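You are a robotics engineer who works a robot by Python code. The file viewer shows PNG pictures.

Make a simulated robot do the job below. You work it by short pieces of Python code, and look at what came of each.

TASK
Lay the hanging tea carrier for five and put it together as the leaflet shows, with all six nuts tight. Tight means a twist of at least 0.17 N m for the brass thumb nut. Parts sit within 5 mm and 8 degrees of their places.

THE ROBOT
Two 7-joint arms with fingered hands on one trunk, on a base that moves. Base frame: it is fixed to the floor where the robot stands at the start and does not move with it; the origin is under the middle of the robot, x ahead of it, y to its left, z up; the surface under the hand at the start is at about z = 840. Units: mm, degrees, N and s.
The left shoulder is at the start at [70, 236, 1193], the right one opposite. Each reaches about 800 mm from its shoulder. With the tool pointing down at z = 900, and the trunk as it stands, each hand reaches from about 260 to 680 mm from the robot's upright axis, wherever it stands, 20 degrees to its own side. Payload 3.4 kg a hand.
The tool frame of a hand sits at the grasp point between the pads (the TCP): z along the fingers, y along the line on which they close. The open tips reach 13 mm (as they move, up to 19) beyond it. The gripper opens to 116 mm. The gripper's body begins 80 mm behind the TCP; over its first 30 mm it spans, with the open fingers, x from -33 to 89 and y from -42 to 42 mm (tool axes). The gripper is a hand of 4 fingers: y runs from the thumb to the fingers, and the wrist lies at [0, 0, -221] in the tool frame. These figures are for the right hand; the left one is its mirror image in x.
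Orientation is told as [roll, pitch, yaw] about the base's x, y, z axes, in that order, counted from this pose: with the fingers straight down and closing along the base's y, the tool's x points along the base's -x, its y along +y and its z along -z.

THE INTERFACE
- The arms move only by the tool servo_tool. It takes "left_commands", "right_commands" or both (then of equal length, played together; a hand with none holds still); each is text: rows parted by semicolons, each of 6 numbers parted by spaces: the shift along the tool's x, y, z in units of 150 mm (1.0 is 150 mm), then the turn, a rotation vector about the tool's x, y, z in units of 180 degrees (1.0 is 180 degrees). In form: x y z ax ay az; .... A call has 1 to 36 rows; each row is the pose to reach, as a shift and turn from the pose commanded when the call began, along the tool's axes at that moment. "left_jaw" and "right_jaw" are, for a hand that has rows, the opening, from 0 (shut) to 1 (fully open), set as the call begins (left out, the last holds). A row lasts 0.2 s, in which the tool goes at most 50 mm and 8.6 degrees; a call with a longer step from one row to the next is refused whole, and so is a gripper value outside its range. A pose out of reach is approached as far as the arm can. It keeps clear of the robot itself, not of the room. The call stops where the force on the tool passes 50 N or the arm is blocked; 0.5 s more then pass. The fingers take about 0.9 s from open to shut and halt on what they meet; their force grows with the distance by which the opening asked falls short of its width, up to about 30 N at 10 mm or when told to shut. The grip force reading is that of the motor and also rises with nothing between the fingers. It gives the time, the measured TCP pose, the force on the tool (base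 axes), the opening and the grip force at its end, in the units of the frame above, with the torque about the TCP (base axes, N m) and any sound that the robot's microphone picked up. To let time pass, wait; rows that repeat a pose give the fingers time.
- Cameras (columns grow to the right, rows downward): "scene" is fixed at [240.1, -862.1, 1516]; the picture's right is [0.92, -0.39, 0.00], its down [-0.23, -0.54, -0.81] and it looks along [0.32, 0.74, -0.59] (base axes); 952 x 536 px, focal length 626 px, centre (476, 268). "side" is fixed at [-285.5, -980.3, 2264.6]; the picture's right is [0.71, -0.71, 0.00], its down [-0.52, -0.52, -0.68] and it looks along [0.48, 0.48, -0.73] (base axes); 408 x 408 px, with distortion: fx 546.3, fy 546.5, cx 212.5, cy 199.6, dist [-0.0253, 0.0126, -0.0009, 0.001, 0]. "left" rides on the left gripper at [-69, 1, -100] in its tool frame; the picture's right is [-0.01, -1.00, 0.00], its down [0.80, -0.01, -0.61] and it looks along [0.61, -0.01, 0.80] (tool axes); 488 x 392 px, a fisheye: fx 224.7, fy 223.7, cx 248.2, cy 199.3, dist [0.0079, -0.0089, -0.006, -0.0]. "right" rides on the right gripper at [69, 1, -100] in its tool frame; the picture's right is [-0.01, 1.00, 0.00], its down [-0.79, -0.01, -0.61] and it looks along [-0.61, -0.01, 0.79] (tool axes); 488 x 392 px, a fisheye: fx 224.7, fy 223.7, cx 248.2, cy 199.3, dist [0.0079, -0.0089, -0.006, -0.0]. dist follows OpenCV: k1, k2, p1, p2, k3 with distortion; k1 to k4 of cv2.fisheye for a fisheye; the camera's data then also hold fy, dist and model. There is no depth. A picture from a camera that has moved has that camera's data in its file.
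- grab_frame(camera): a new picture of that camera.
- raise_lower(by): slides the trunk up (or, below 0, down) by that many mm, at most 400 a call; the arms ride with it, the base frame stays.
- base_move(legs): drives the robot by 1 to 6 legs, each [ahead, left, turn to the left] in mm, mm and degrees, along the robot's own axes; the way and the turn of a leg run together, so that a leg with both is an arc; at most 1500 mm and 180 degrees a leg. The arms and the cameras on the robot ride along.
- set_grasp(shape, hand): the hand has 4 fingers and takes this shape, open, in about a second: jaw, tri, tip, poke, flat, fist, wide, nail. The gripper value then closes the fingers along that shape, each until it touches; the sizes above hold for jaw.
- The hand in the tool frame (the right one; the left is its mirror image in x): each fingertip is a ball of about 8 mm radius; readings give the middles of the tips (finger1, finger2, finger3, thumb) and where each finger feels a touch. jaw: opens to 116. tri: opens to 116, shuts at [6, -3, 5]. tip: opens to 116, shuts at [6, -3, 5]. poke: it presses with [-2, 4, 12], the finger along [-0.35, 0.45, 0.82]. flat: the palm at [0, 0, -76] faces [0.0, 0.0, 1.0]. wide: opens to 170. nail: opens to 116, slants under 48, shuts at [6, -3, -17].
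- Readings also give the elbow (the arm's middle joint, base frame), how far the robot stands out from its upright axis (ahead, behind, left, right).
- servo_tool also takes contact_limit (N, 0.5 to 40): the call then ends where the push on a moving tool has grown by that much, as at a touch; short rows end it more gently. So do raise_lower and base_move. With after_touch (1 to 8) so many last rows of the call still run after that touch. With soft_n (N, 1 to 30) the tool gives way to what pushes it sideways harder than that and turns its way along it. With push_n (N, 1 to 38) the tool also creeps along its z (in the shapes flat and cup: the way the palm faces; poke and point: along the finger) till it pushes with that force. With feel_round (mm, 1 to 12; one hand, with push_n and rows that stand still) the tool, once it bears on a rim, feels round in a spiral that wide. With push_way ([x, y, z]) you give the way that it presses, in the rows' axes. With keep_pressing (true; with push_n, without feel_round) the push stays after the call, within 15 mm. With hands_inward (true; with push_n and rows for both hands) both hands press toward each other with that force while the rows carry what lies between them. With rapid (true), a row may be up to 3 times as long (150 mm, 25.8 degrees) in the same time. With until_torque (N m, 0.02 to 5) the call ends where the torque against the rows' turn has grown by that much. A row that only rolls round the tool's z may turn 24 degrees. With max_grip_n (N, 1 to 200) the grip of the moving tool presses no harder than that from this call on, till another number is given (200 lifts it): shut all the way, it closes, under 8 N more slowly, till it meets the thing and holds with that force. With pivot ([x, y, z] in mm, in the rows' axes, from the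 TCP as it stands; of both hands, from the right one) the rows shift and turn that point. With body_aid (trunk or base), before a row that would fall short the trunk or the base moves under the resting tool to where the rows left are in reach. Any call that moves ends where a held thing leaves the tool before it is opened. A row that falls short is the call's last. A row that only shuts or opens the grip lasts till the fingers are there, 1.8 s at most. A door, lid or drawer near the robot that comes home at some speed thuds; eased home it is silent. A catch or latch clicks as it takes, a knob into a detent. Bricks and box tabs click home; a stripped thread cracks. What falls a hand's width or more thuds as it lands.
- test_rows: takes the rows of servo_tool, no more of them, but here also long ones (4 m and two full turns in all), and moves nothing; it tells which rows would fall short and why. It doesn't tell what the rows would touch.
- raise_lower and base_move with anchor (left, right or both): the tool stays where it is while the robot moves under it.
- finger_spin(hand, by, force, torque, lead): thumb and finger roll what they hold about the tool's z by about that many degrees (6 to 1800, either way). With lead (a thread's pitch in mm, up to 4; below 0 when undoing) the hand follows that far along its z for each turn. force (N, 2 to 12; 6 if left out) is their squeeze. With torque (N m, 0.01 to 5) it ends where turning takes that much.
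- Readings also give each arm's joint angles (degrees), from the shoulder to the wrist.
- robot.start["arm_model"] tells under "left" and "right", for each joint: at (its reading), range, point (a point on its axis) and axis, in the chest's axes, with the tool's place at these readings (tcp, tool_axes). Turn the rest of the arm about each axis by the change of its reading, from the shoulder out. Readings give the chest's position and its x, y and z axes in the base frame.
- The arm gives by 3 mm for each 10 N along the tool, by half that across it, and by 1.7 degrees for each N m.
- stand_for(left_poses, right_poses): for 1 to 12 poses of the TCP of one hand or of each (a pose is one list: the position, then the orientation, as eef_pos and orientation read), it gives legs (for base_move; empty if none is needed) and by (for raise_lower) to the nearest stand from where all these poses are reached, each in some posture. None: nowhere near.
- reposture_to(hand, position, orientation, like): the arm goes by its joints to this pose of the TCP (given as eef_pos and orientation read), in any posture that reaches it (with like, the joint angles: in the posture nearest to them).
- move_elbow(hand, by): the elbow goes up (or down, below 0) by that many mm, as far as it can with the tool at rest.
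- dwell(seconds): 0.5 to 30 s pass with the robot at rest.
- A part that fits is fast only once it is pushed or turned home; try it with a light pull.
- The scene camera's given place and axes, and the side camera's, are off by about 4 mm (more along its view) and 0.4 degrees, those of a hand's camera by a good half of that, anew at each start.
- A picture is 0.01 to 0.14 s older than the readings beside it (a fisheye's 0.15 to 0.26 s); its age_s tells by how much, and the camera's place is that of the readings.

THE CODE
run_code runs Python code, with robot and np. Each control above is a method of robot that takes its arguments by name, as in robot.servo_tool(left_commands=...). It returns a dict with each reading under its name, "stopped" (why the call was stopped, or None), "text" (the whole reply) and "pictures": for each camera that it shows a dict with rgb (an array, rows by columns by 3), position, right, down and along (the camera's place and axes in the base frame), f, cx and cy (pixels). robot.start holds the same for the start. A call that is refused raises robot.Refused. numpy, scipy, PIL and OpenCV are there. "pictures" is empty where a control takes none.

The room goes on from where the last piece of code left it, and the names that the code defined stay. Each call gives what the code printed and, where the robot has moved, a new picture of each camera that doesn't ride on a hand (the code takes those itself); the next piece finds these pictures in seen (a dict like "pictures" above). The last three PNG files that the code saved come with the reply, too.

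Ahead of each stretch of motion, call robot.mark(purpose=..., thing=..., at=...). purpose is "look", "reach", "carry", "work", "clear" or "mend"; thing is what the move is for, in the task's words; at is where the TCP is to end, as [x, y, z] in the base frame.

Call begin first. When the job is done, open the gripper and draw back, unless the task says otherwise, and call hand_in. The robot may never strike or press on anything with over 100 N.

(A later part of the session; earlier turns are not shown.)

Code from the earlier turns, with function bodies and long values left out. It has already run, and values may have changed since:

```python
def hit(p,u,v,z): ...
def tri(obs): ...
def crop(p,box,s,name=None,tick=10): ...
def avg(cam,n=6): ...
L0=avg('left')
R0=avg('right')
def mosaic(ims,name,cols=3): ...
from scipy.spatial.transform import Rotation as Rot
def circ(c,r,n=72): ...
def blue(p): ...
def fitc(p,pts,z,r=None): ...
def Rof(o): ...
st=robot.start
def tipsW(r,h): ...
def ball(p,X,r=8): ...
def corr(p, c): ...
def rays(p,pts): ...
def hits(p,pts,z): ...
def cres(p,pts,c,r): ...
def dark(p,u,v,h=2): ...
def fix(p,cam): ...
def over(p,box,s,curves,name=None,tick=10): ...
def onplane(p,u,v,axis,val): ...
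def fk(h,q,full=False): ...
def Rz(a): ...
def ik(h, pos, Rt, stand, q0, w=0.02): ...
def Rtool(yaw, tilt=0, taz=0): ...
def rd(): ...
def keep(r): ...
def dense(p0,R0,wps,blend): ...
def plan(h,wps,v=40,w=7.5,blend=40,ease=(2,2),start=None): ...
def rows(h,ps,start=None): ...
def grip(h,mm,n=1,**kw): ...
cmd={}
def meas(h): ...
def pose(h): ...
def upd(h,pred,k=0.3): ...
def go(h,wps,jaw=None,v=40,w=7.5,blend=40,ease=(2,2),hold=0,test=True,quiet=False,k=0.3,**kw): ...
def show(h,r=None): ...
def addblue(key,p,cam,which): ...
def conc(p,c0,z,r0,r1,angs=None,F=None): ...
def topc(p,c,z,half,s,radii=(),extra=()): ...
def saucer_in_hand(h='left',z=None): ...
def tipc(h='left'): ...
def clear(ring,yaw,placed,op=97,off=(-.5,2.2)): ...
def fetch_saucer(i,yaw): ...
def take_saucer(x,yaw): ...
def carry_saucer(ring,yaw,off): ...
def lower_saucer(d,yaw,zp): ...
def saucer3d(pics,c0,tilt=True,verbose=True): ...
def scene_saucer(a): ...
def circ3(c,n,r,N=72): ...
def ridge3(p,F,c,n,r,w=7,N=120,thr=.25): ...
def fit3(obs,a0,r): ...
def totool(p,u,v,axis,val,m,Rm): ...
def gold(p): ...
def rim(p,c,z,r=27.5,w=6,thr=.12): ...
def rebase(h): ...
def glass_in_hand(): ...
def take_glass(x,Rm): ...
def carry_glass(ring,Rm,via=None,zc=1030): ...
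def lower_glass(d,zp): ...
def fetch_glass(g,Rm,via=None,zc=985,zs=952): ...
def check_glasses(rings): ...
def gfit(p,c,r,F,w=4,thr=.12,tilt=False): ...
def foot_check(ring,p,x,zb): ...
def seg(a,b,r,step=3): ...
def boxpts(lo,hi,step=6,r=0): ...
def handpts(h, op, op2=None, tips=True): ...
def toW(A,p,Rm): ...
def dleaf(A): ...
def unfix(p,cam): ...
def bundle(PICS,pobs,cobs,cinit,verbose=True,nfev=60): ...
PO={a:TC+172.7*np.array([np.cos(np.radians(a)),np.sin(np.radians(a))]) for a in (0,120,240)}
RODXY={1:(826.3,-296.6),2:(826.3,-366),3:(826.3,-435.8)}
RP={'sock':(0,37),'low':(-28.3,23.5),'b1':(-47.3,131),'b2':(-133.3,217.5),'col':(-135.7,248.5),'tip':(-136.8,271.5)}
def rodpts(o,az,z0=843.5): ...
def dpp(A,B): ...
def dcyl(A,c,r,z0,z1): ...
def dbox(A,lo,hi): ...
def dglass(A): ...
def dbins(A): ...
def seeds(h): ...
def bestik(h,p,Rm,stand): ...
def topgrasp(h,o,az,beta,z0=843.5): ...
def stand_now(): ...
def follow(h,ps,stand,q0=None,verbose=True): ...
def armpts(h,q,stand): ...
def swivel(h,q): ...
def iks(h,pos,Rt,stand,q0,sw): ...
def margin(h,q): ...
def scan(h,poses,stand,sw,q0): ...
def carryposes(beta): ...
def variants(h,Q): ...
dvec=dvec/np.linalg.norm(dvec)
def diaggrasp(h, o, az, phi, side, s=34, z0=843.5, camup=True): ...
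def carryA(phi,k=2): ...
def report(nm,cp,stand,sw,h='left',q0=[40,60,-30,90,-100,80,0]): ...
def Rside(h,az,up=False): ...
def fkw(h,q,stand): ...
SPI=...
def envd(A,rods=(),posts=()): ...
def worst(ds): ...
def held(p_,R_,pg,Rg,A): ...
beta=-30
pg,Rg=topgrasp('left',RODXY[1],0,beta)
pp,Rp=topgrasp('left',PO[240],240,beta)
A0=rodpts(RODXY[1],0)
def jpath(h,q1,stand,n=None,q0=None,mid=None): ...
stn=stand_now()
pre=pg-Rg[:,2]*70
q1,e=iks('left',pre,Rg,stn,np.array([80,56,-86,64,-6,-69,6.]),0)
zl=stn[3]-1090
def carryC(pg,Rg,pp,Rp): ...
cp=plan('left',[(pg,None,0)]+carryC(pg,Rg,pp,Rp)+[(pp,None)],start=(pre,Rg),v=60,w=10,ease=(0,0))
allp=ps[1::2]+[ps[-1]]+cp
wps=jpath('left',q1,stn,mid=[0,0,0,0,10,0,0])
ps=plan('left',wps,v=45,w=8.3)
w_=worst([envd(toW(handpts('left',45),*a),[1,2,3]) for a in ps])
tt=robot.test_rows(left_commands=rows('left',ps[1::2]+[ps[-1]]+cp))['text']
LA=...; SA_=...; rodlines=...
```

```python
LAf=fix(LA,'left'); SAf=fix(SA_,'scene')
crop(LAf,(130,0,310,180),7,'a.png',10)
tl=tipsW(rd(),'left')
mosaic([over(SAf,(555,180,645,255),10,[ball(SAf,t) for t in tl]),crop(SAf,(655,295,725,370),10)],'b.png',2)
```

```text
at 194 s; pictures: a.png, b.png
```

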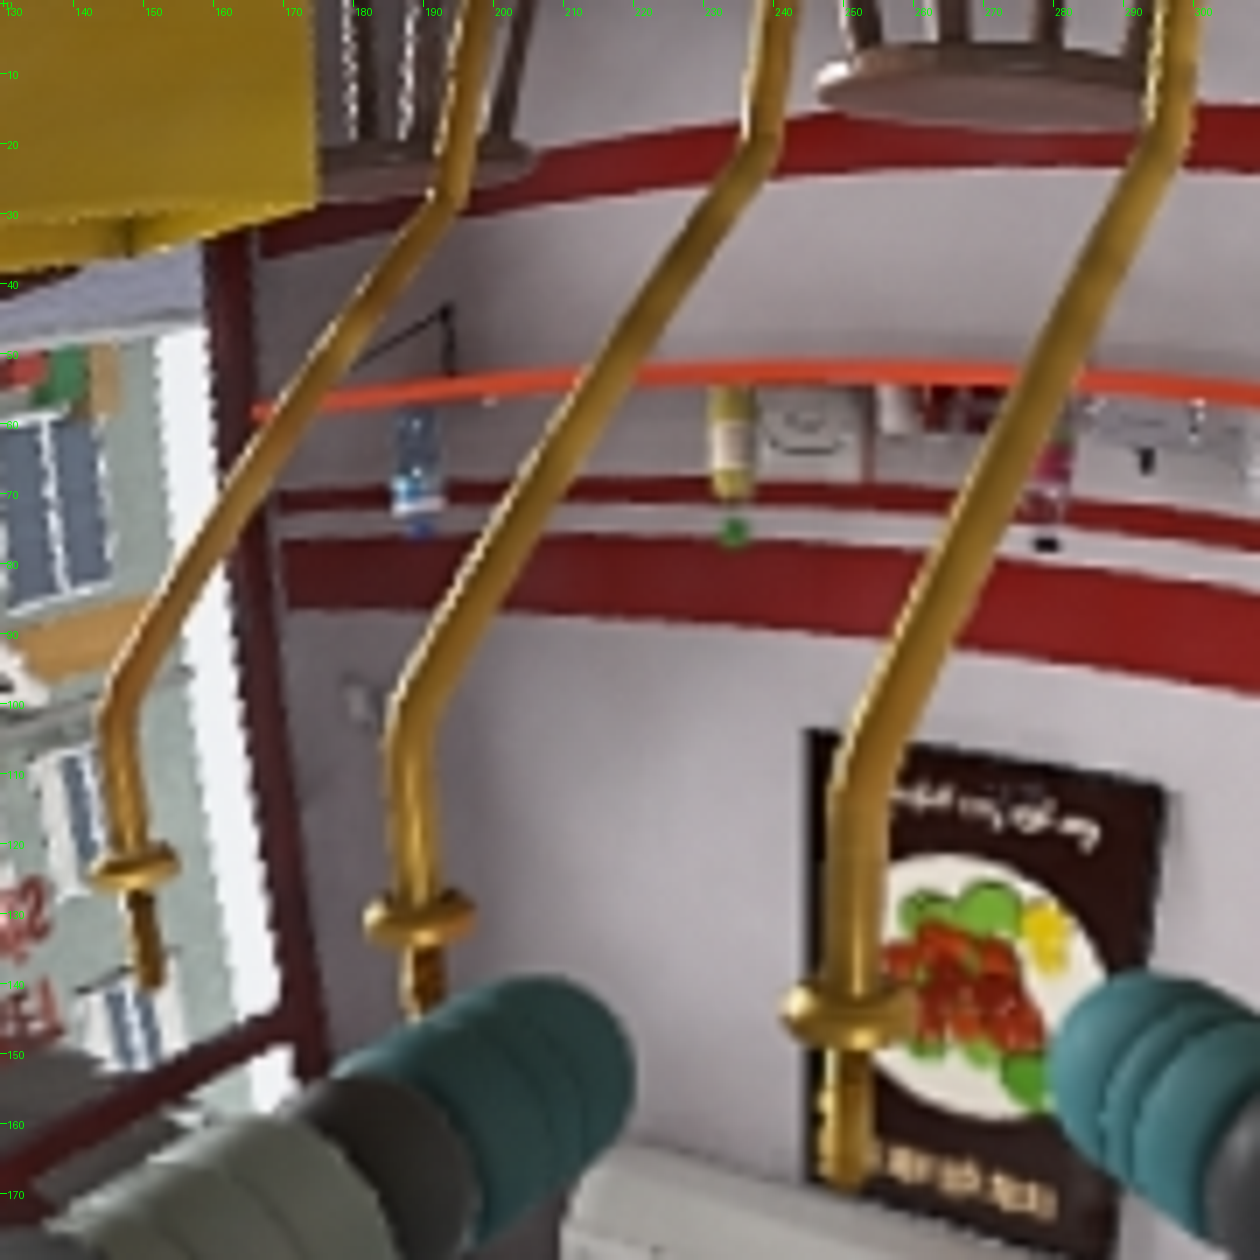

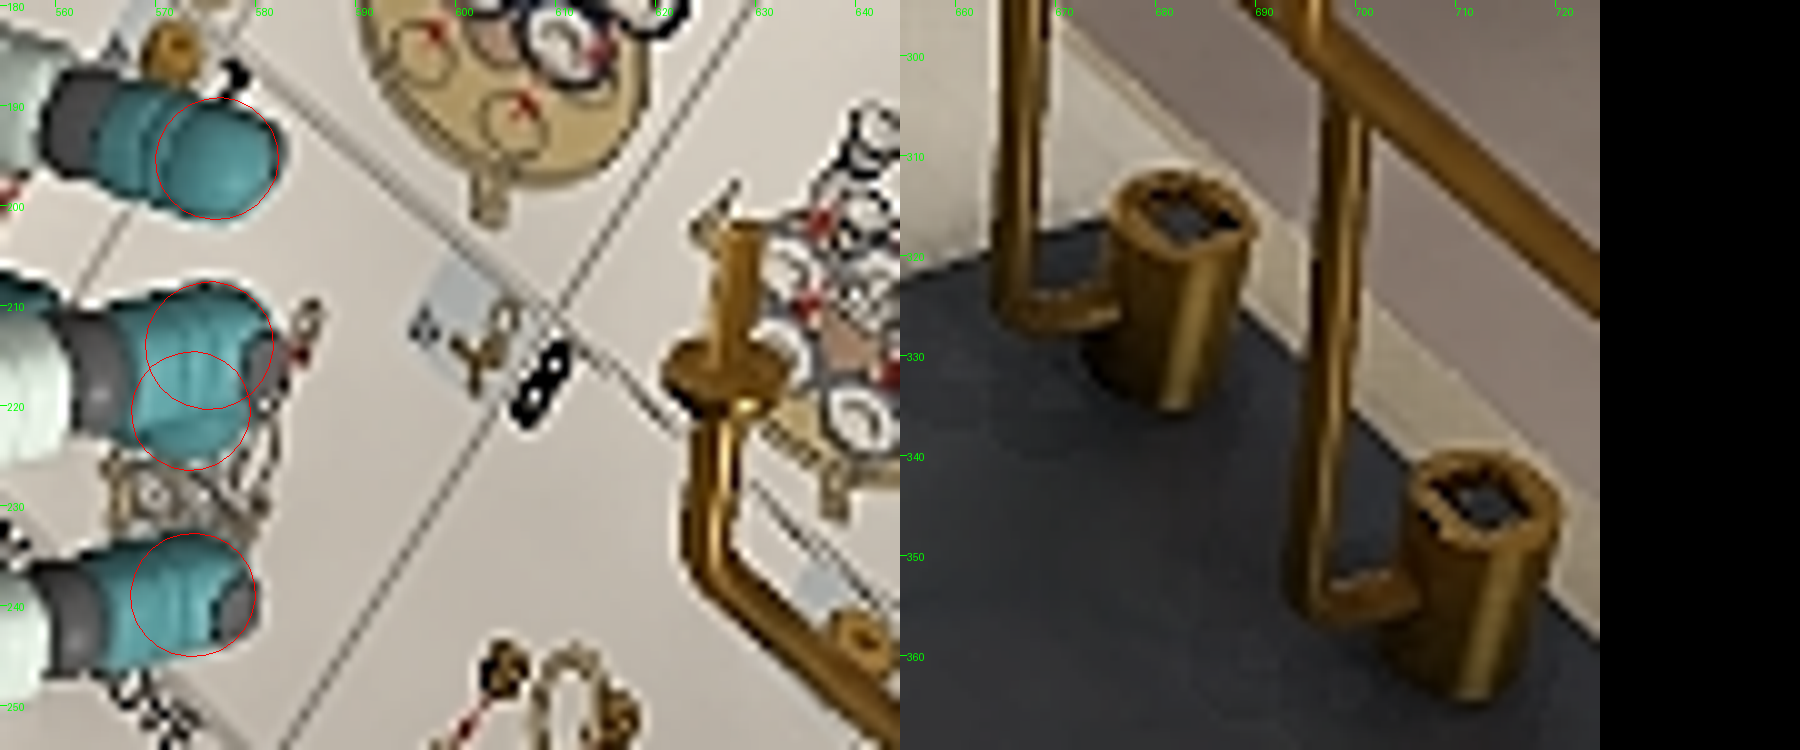

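```python
hp=lambda x,y:(130+x/7-.5,y/7-.5); sp=lambda x,y:(555+x/10-.5,180+y/10-.5)
obs={'tip1':(hp(845,1175),sp(740,228)),'col1':(hp(848,1015),sp(727,378)),'b2_1':(hp(860,775),sp(706,562)),'b1_1':(hp(1167,140),(667.7,274.5)),
'col2':(hp(418,918),(660.3,244.7)),'b2_2':(hp(410,715),(657.8,265.8)),'b1_2':(hp(760,150),(699,302)),
'tip3':(hp(152,985),(701.8,260.7)),'col3':(hp(133,866),(698.5,277.3)),'b2_3':(hp(118,700),(695,297)),'b1_3':(hp(452,200),(735.5,333))}
for k,(a,b) in obs.items():
    X,e=tri([(LAf,*a),(SAf,*b)]); print(k,X.round(1),e)
for nm,(x,y) in {'socktop':(1183,215),'low':(1020,312),'sockfront':(1165,411)}.items():
    u,v=655+(x-900)/10-.5,295+y/10-.5; print(nm,onplane(SAf,u,v,1,-295.5).round(1),hit(SAf,u,v,844).round(1))
```

```text
tip1 [ 690.3 -292.8 1112.8] [0.8, 0.8]
col1 [ 691.2 -293.6 1091.4] [1.4, 1.4]
b2_1 [ 692.9 -293.4 1062.6] [1.5, 1.5]
b1_1 [ 780.7 -292.9  975. ] [3.4, 3.4]
col2 [ 692.5 -362.8 1090.8] [1.2, 1.2]
b2_2 [ 694.6 -363.5 1060.7] [2.5, 2.5]
b1_2 [ 781.  -362.3  974.7] [3.0, 3.0]
tip3 [ 693.3 -431.8 1111.9] [1.4, 1.4]
col3 [ 694.  -432.4 1089.7] [1.9, 1.9]
b2_3 [ 696.3 -432.7 1060.9] [2.1, 2.1]
b1_3 [ 782.6 -432.1  975.5] [3.3, 3.3]
socktop [ 827.5 -295.5  878.1] [ 858.9 -265.3  844. ]
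low [ 798.8 -295.5  868. ] [ 819.5 -274.6  844. ]
sockfront [ 834.  -295.5  834.8] [ 826.  -303.1  844. ]
at 194 s; pictures: none, as the robot has not moved
```

```python
Ry=lambda a:Rot.from_euler('y',a,degrees=True).as_matrix()
Rg=Ry(-2)@Rside('left',beta)
cg=np.array([691.4,-293.8,1088.0]); pg=cg-Rg@[0,0,4.2]
cmd['left']=meas('left')
go('left',[(pg-Rg[:,2]*25,Rg,8),(pg,None)],v=14,ease=(1,2),hold=1)
LB=fix(avg('left',3),'left'); SB=fix(avg('scene',4),'scene'); tl=tipsW(rd(),'left'); print(rd()['left_fingertips'])
m,Rm=meas('left'); axis=np.array([m+Rm@[x,0,4.5] for x in (-30,-19,19,30)])
over(LB,(170,90,330,250),7,[axis]+[a[None] for a in axis[1:3]]+[ball(LB,t) for t in tl],'a.png',10)
over(SB,(590,175,665,255),12,[axis]+[a[None] for a in axis[1:3]]+[ball(SB,t) for t in tl],'b.png')
```

```text
t 195.4  | pos [687.9, -291.4, 1091.0] ori [-163.3, 88.0, -13.0] F [-0.1, 0.6, -0.4] T [0.06, -0.04, 0.03] w 29.5 grip 0.1 q [ 73.  51. -81.  51. -14. -61.  12.]
[[-19.6, 22.0, 5.7], [18.7, 23.1, 4.2], [19.4, -23.4, 5.3], [-19.5, -23.2, 5.4]]
at 195 s; pictures: scene, side, a.png, b.png
```

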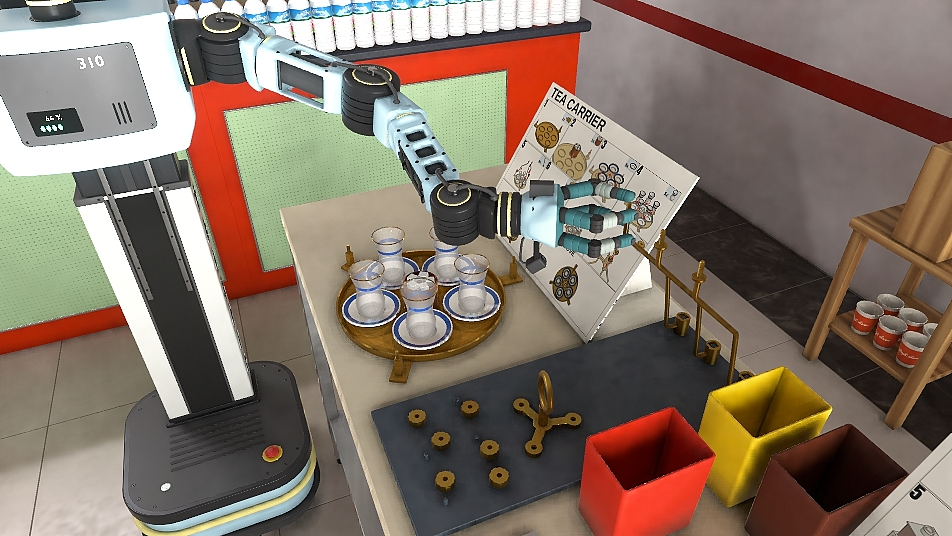

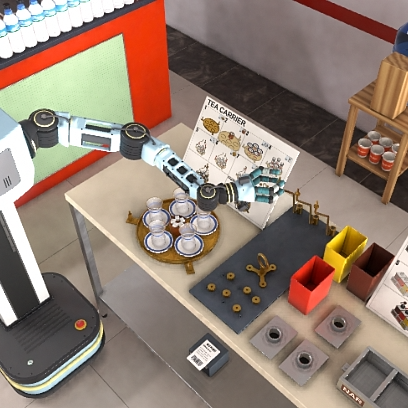

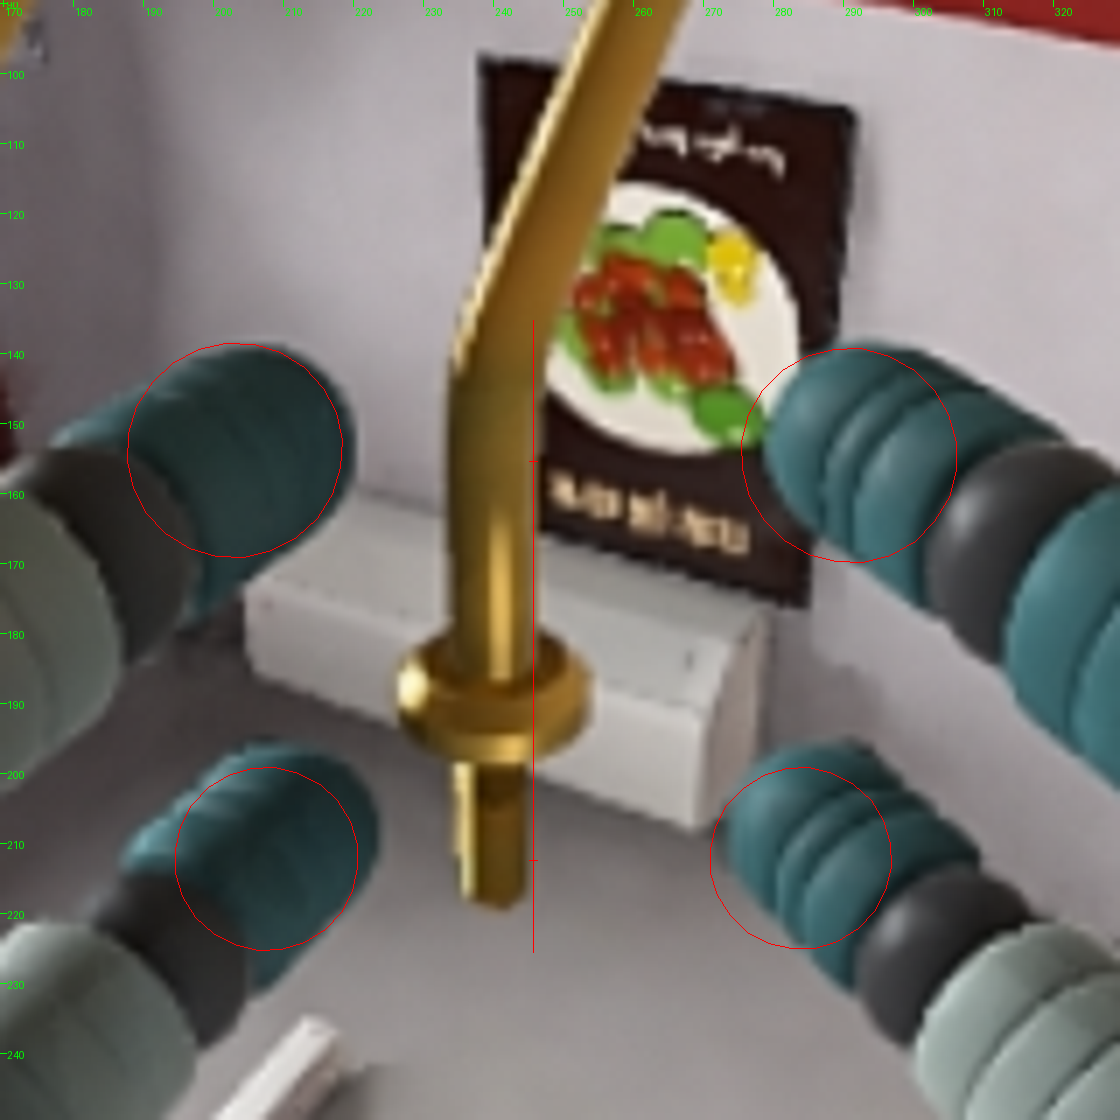

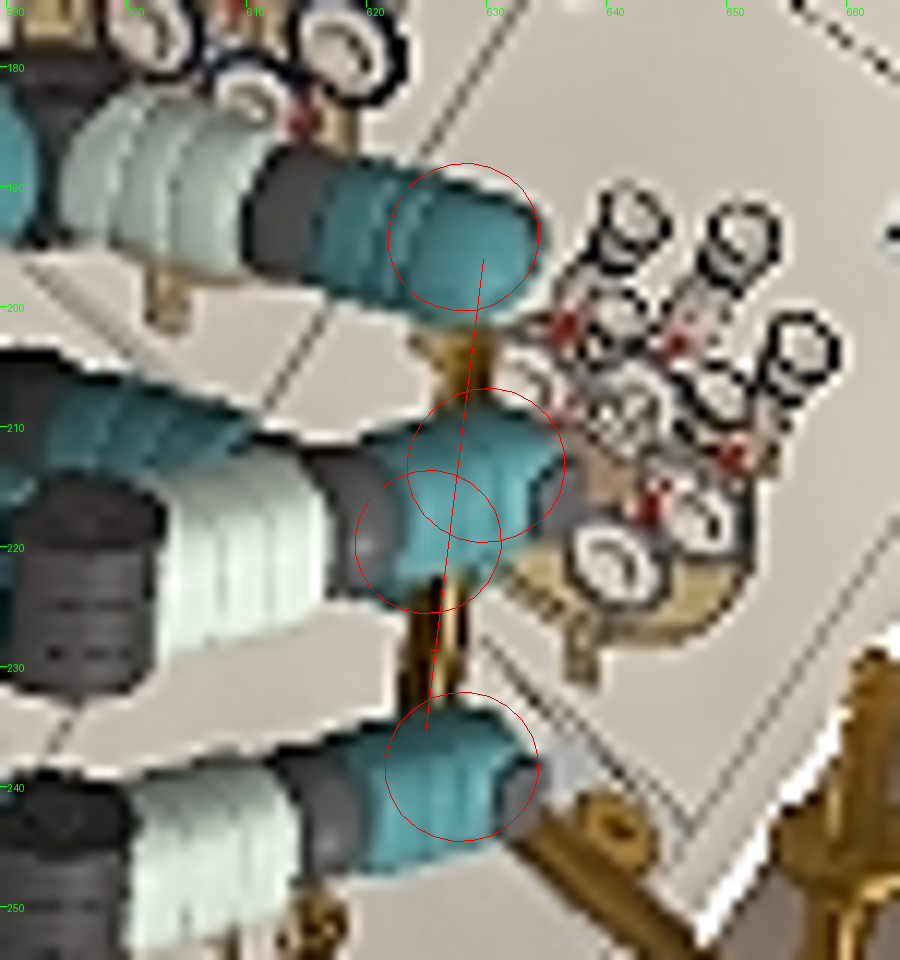

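```python
MOUNT={}
for h,p0 in (('left',L0),('right',R0)):
    Rm0=Rof(st[h+'_orientation']); B=np.array([p0['right'],p0['down'],p0['along']]).T
    MOUNT[h]=(Rm0.T@(np.array(p0['position'])-st[h+'_eef_pos']),Rm0.T@B)
print(MOUNT)
def toolof(pfix,h):
    p0=unfix(pfix,h); B=np.array([p0['right'],p0['down'],p0['along']]).T; Rm=B@MOUNT[h][1].T
    U,_,Vt=np.linalg.svd(Rm); Rm=U@Vt
    return np.array(p0['position'])-Rm@MOUNT[h][0],Rm
mt,Rt_=toolof(LB,'left'); print(mt.round(1),m,np.degrees(Rot.from_matrix(Rt_@Rm.T).as_rotvec()).round(2))
r=robot.grab_frame(camera='left'); print({k:r[k] for k in r if k.startswith('left_e') or k.startswith('left_o')})
hp=lambda x,y:(170+x/7-.5,90+y/7-.5)
print('finger inner edges',totool(LB,*hp(355,440),0,-19,mt,Rt_),totool(LB,*hp(765,440),0,-19,mt,Rt_),totool(LB,*hp(379,820),0,19,mt,Rt_),totool(LB,*hp(727,820),0,19,mt,Rt_))
for nm,a,b in (('col',hp(494,697),sp(727,378)),('tip',hp(494,893),sp(740,228)),('b2',hp(498,370),sp(706,562))):
    X,e=tri([(LB,*a),(SB,*b)]); print(nm,X.round(1),e,(Rt_.T@(X-mt)).round(1))
```

```text
{'left': (array([-70.3,   1.6, -99.5]), array([[-0.0112,  0.7934,  0.6085],
       [-1.    , -0.0095, -0.0061],
       [ 0.001 , -0.6086,  0.7935]])), 'right': (array([ 6.74006366e+01,  6.47282669e-02, -9.98000000e+01]), array([[-0.00820963, -0.79473006, -0.6069176 ],
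       [ 0.99993475, -0.00722592, -0.00398149],
       [-0.0013    , -0.6069    ,  0.7947    ]]))}
[ 688.8 -288.8 1091.2] [ 687.9 -291.4 1091. ] [0.16 0.08 0.  ]
{}
finger inner edges [-19.   16.2   9.4] [-19.  -14.7   9.9] [19.  16.5 10.7] [ 19.  -14.6  10.9]
col [ 689.6 -296.1 1092.1] [0.4, 0.4] [0.8 6.  4.4]
tip [ 688.7 -295.8 1113.6] [0.4, 0.4] [22.3  5.9  4.2]
b2 [ 690.8 -296.1 1063.9] [0.8, 0.8] [-27.4   5.7   4.6]
at 195 s; pictures: none, as the robot has not moved
```

```python
MOUNT['left']=(np.array([-69,1,-100.]),MOUNT['left'][1]); MOUNT['right']=(np.array([69,1,-100.]),MOUNT['right'][1])
p0,R0_=pose('left')
go('left',[(p0+R0_@[0,5.0,0],None)],v=5,ease=(0,0),k=0,jaw=20)
grip('left',0,max_grip_n=200); print(rd()['left_fingertips'])
LB=fix(avg('left',3),'left'); SB=fix(avg('scene',4),'scene')
crop(LB,(170,0,330,250),4.5,'a.png',10)
over(SB,(590,175,730,370),6,[],'b.png')
```

```text
t 196.2  | pos [684.8, -296.0, 1089.9] ori [-163.2, 88.1, -13.0] F [-0.1, 0.8, -0.4] T [-0.02, 0.03, 0.01] w 19.1 grip 0.1 q [ 73.  49. -80.  48. -14. -60.  12.]
t 197.7  | pos [697.6, -294.4, 1089.4] ori [-164.5, 88.2, -14.0] F [7.0, -2.3, 5.3] T [-0.02, -0.07, -0.11] w 1.5 grip 29.9 q [ 73.  49. -80.  47. -14. -59.  12.]
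      left_mean force: [1.8, -0.74, 0.18]
[[-19.0, 0.4, -0.2], [18.7, 0.6, 0.7], [19.0, -4.9, 3.5], [-18.7, -2.9, 1.9]]
at 198 s; pictures: scene, side, a.png, b.png
```

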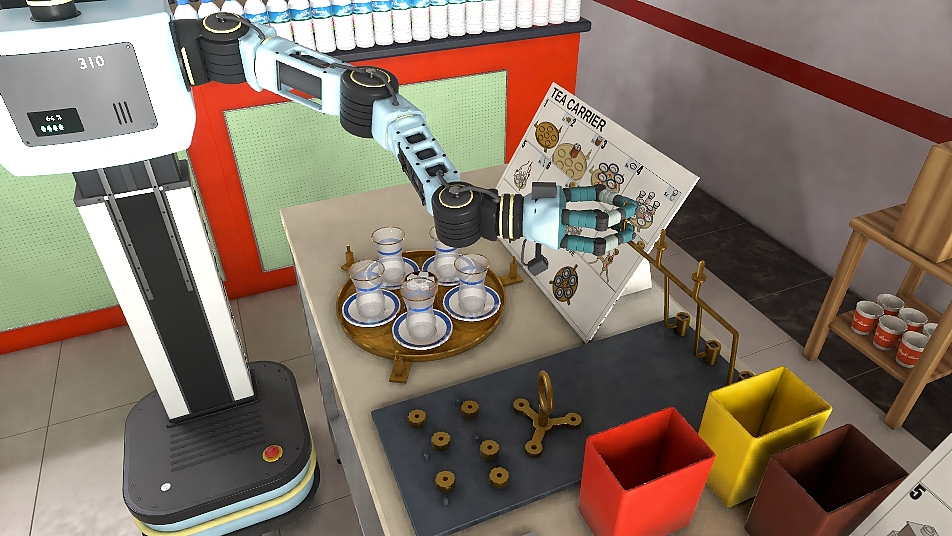

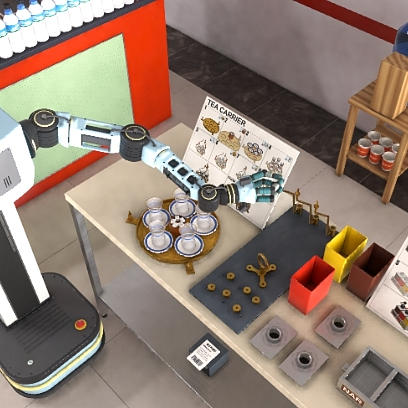

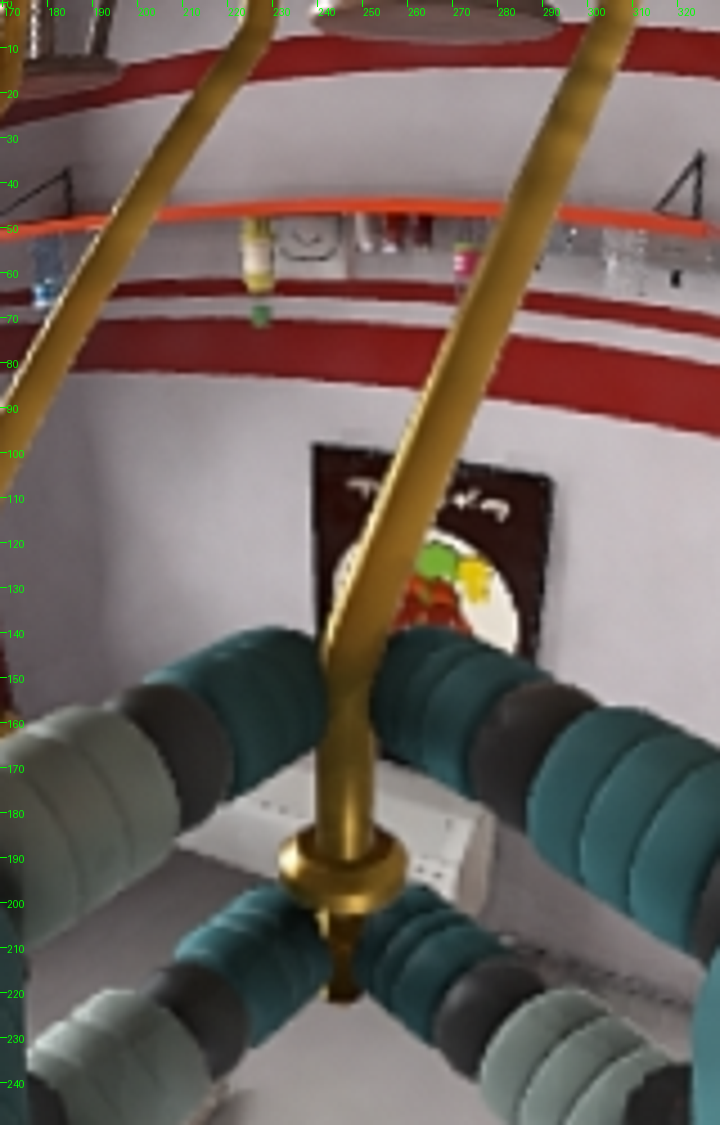

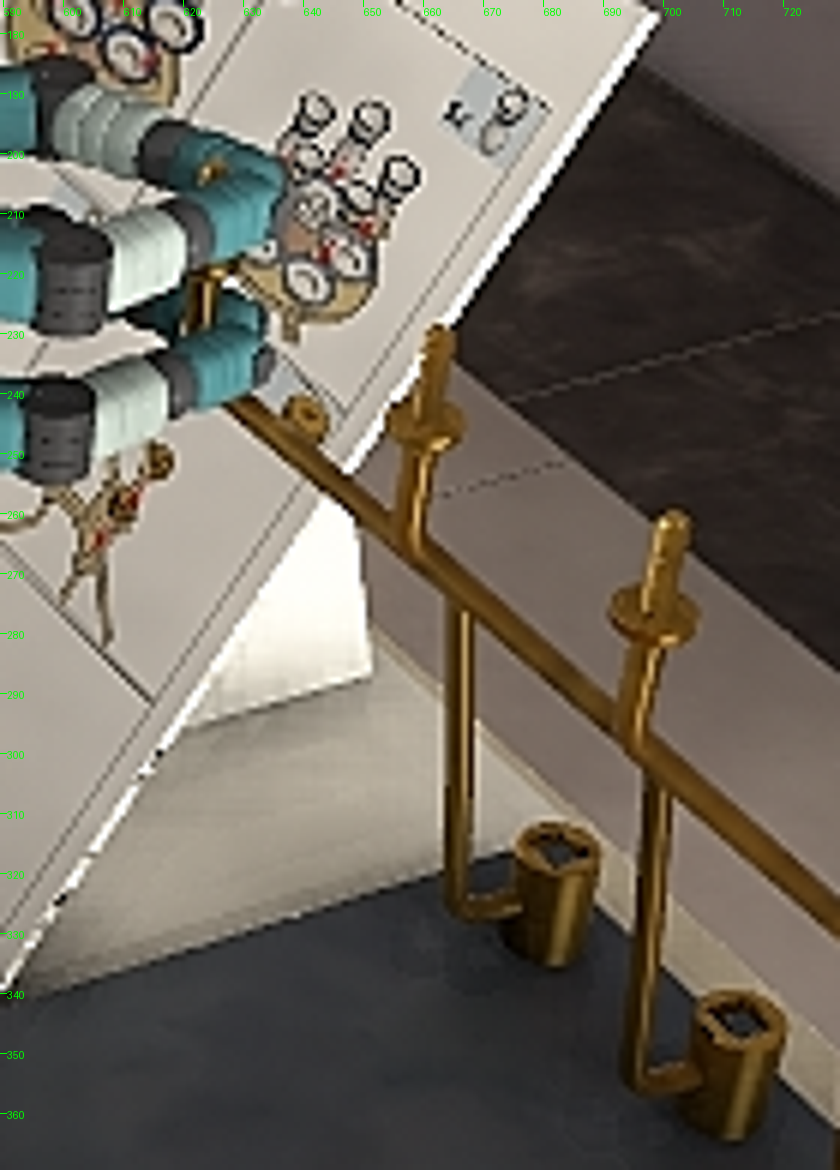

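```python
r=keep(robot.dwell(seconds=0.5)); show('left'); print(r['left_fingertips']); print(r['text'])
LB=fix(avg('left',3),'left'); SB=fix(avg('scene',4),'scene'); mt,Rt_=toolof(LB,'left'); print(mt.round(1))
tl=tipsW(rd(),'left')
over(LB,(170,90,330,250),6,[ball(LB,t) for t in tl],'a.png',10)
over(SB,(590,175,665,255),12,[ball(SB,t) for t in tl],'b.png')
```

```text
t 198.2  | pos [694.3, -295.5, 1088.9] ori [-165.2, 87.8, -14.7] F [12.5, -3.9, 0.3] T [-0.05, -0.23, -0.05] w 1.6 grip 30.1 q [ 73.  49. -81.  48. -15. -60.  13.]
      left_mean force: [11.61, -4.03, 0.73]
[[-19.0, 0.4, -0.2], [19.0, 1.3, -0.4], [19.2, -5.2, 4.9], [-19.6, -5.8, 3.3]]
time: 198.2
left_eef_pos: [694.3, -295.5, 1088.9]
left_orientation: [-165.2, 87.8, -14.7]
left_ft_force: [12.5, -3.9, 0.3]
left_mean force: [11.61, -4.03, 0.73]
left_wrist_torque: [-0.05, -0.23, -0.05]
left_grip_width: 1.6
left_finger_force: 30.1
left_shape: jaw
left_fingertips: [[-19.0, 0.4, -0.2], [19.0, 1.3, -0.4], [19.2, -5.2, 4.9], [-19.6, -5.8, 3.3]]
left_joint angles: [73.0, 49.0, -80.6, 47.5, -14.7, -59.6, 12.8]
left_elbow: [459.1, 111.3, 1139.9]
right_eef_pos: [-240.3, -4.9, 1176.1]
right_orientation: [-0.1, 0.1, -90.0]
right_ft_force: [-0.2, 0.1, -0.3]
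right_mean force: [0.0, 0.13, 0.38]
right_wrist_torque: [-0.01, 0.0, -0.02]
right_grip_width: 22.2
right_finger_force: 0.1
right_shape: tip
right_fingertips: [[18.7, 18.9, 4.8], [-18.9, 18.7, 4.2], [-18.7, -19.4, 3.5], [18.8, -19.4, 4.8]]
right_joint angles: [-4.9, 132.3, 25.6, 112.0, -44.5, 88.4, 123.3]
right_elbow: [-393.4, 264.6, 1384.5]
trunk travel left (down, up): [-700.0, 240.0]
robot x, y, heading: [36.7, 376.5, -89.9]
stands out: [701.0, 263.0, 674.0, 503.0]
chest position: [39.2, 375.1, 1194.4]
chest axes: [[0.001, -1.0, -0.0037], [1.0, 0.001, -0.0038], [0.0038, -0.0037, 1.0]]
stops so far: 1
[ 694.6 -294.9 1087.6]
at 198 s; pictures: scene, side, a.png, b.png
```

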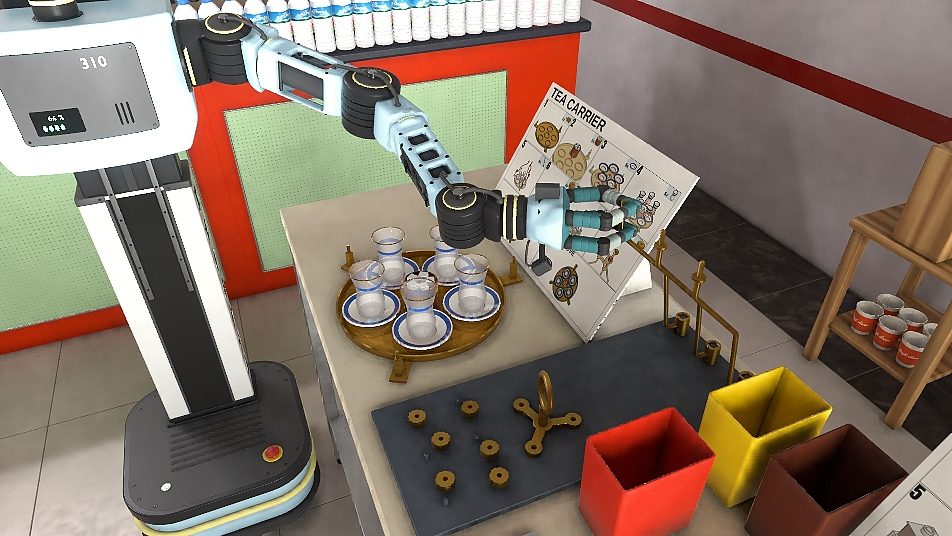

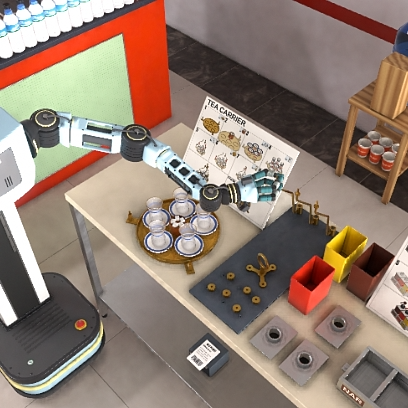

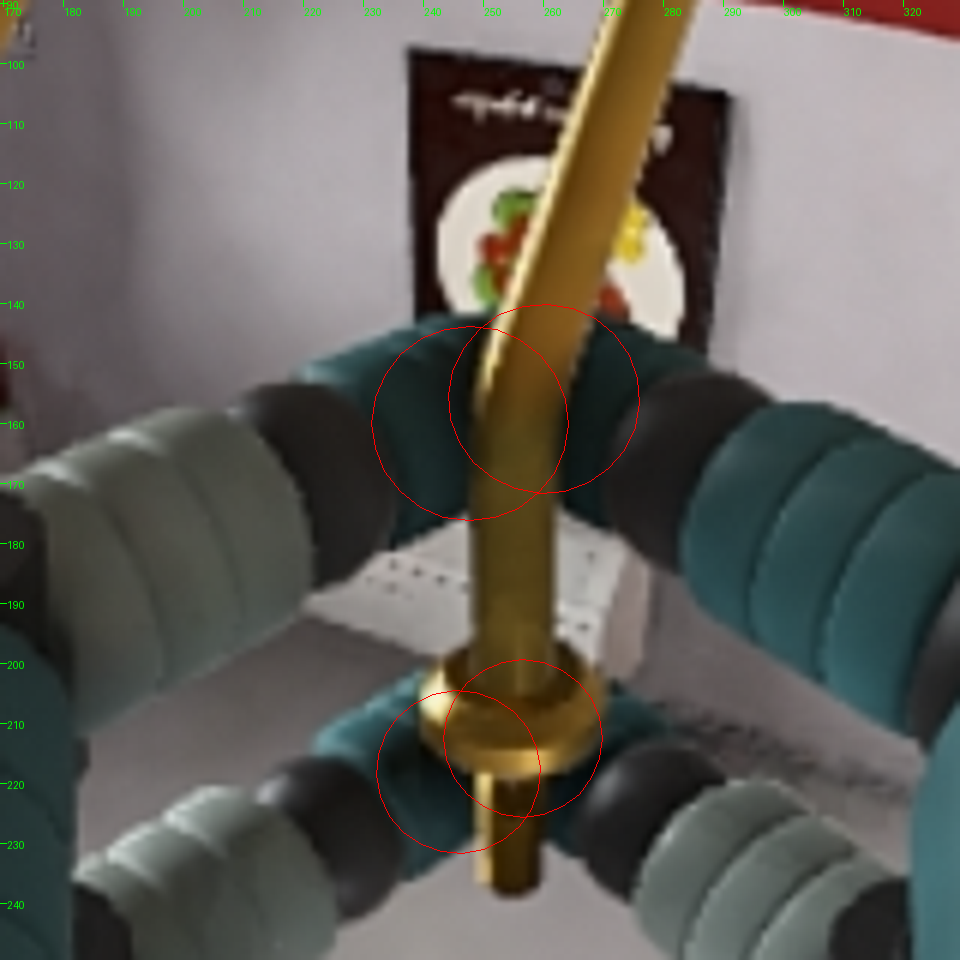

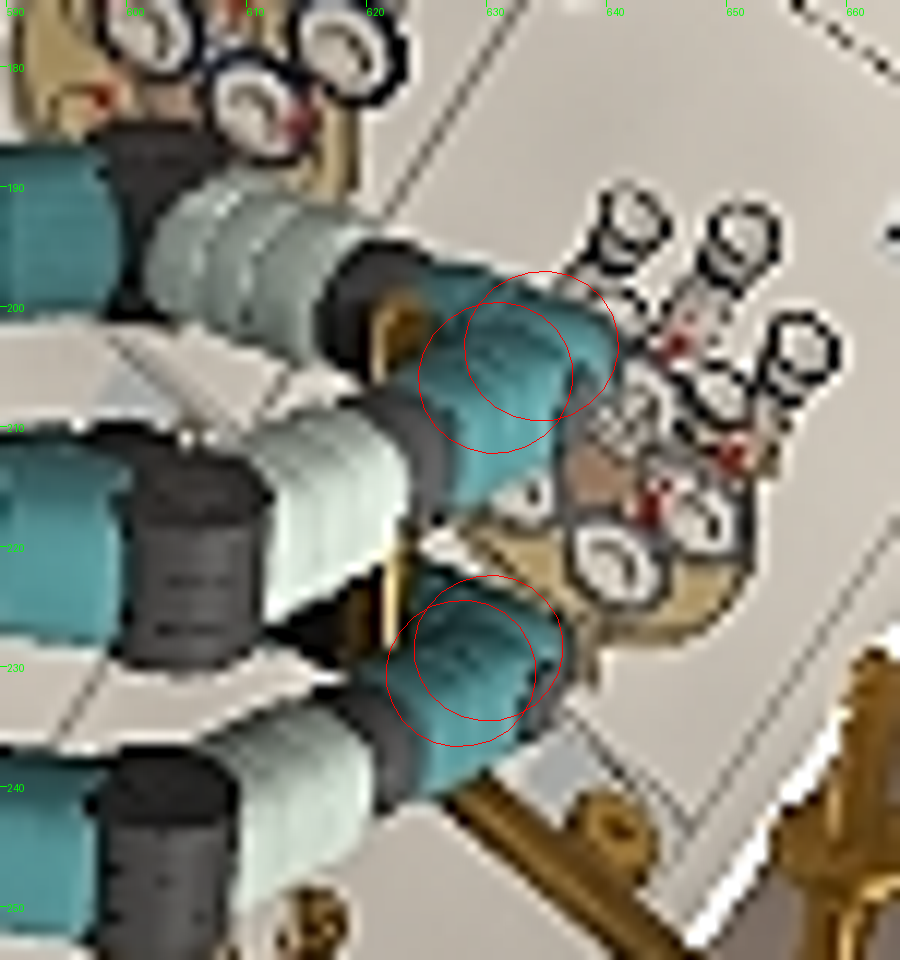

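```python
import inspect
print(rd()['text'])
pl=avg('left',4); ps=avg('scene',4); pd_=avg('side',4)
from PIL import Image
Image.fromarray(pl['rgb']).resize((976,784),Image.LANCZOS).save('l.png')
Image.fromarray(ps['rgb']).resize((1428,804),Image.LANCZOS).save('s.png')
Image.fromarray(pd_['rgb']).resize((816,816),Image.LANCZOS).save('d.png')
print(RP, dvec, cmd['left'], zl)
```

```text
time: 198.2
left_eef_pos: [694.3, -295.5, 1088.9]
left_orientation: [-165.2, 87.8, -14.7]
left_ft_force: [12.5, -3.9, 0.3]
left_mean force: [11.61, -4.03, 0.73]
left_wrist_torque: [-0.05, -0.23, -0.05]
left_grip_width: 1.6
left_finger_force: 30.1
left_shape: jaw
left_fingertips: [[-19.0, 0.4, -0.2], [19.0, 1.3, -0.4], [19.2, -5.2, 4.9], [-19.6, -5.8, 3.3]]
left_joint angles: [73.0, 49.0, -80.6, 47.5, -14.7, -59.6, 12.8]
left_elbow: [459.1, 111.3, 1139.9]
right_eef_pos: [-240.3, -4.9, 1176.1]
right_orientation: [-0.1, 0.1, -90.0]
right_ft_force: [-0.2, 0.1, -0.3]
right_mean force: [0.0, 0.13, 0.38]
right_wrist_torque: [-0.01, 0.0, -0.02]
right_grip_width: 22.2
right_finger_force: 0.1
right_shape: tip
right_fingertips: [[18.7, 18.9, 4.8], [-18.9, 18.7, 4.2], [-18.7, -19.4, 3.5], [18.8, -19.4, 4.8]]
right_joint angles: [-4.9, 132.3, 25.6, 112.0, -44.5, 88.4, 123.3]
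right_elbow: [-393.4, 264.6, 1384.5]
trunk travel left (down, up): [-700.0, 240.0]
robot x, y, heading: [36.7, 376.5, -89.9]
stands out: [701.0, 263.0, 674.0, 503.0]
chest position: [39.2, 375.1, 1194.4]
chest axes: [[0.001, -1.0, -0.0037], [1.0, 0.001, -0.0038], [0.0038, -0.0037, 1.0]]
stops so far: 1
{'sock': (0, 37), 'low': (-28.3, 23.5), 'b1': (-47.3, 131), 'b2': (-133.3, 217.5), 'col': (-135.7, 248.5), 'tip': (-136.8, 271.5)} [-0.70505423  0.          0.70915339] (array([ 685.36069633, -295.85811272, 1089.68422791]), array([[-0.03435801, -0.49705346,  0.86703944],
       [ 0.00470986, -0.86762254, -0.4972011 ],
       [ 0.99939849, -0.0129992 ,  0.03215084]])) 103.20000000000005
at 198 s; pictures: l.png, s.png, d.png
```

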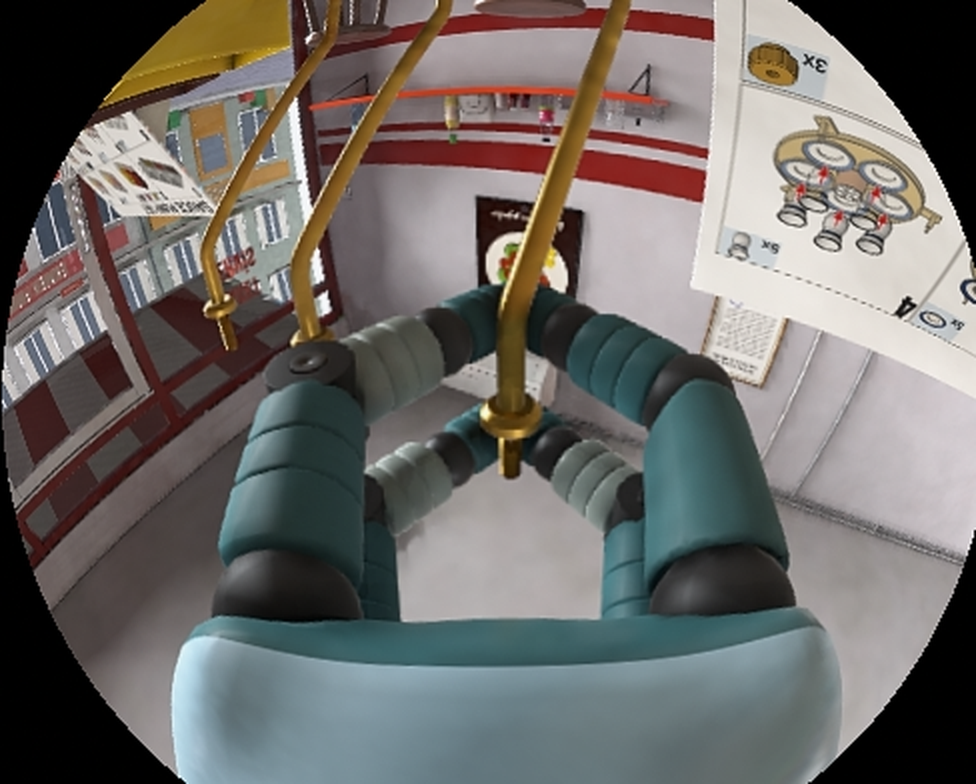

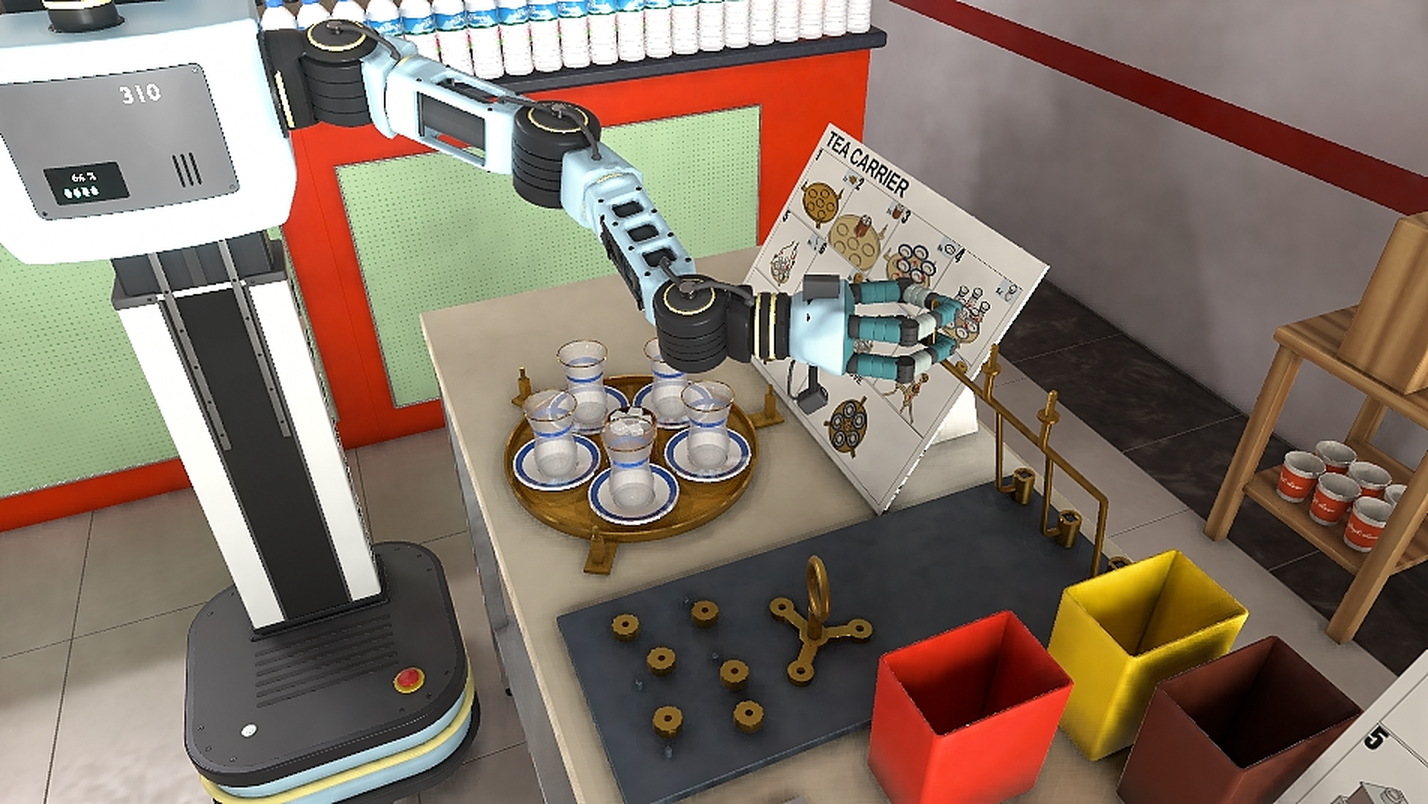

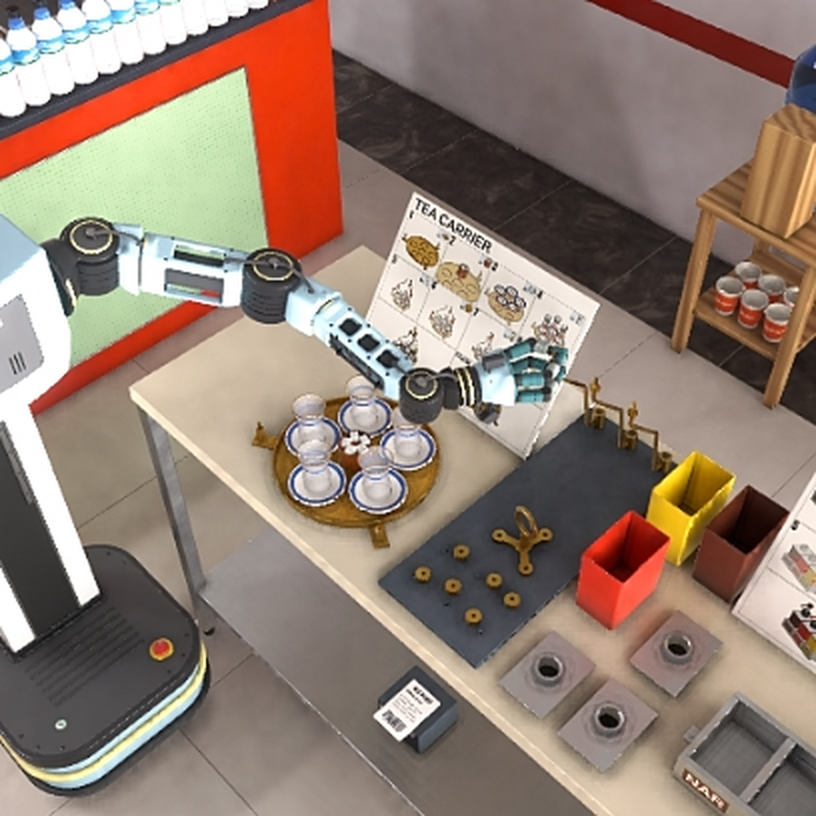

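```python
robot.mark(purpose='mend',thing='rod',at=[685,-296,1089])
r=grip('left',18,n=2)
print(r['left_fingertips'], r['left_mean force'])
pl=avg('left',4); ps=avg('scene',4)
plf=fix(pl,'left'); psf=fix(ps,'scene')
pt,Rt=toolof(plf,'left'); print(pt,Rt)
cur=rodlines(RODXY[1],0)
over(plf,(190,110,320,260),6,cur,'l.png')
over(psf,(560,160,760,360),4,cur,'s.png')
```

```text
t 201.3  | pos [694.8, -295.1, 1091.5] ori [-164.2, 87.7, -13.7] F [0.4, -0.1, 0.4] T [0.01, 0.0, 0.0] w 18.6 grip 0.0 q [ 73.  48. -80.  46. -15. -58.  13.]
      left_mean force: [0.25, -0.52, -0.02]
[[-19.3, 17.1, 4.4], [18.1, 16.5, 4.9], [18.5, -16.6, 5.3], [-19.4, -17.5, 4.6]] [0.25, -0.52, -0.02]
[ 695.02074009 -293.80934731 1090.04339819] [[-0.0384457  -0.49187575  0.86981617]
 [ 0.00474814 -0.87053981 -0.49207509]
 [ 0.99924941 -0.01478816  0.03580401]]
at 201 s; pictures: scene, side, l.png, s.png
```

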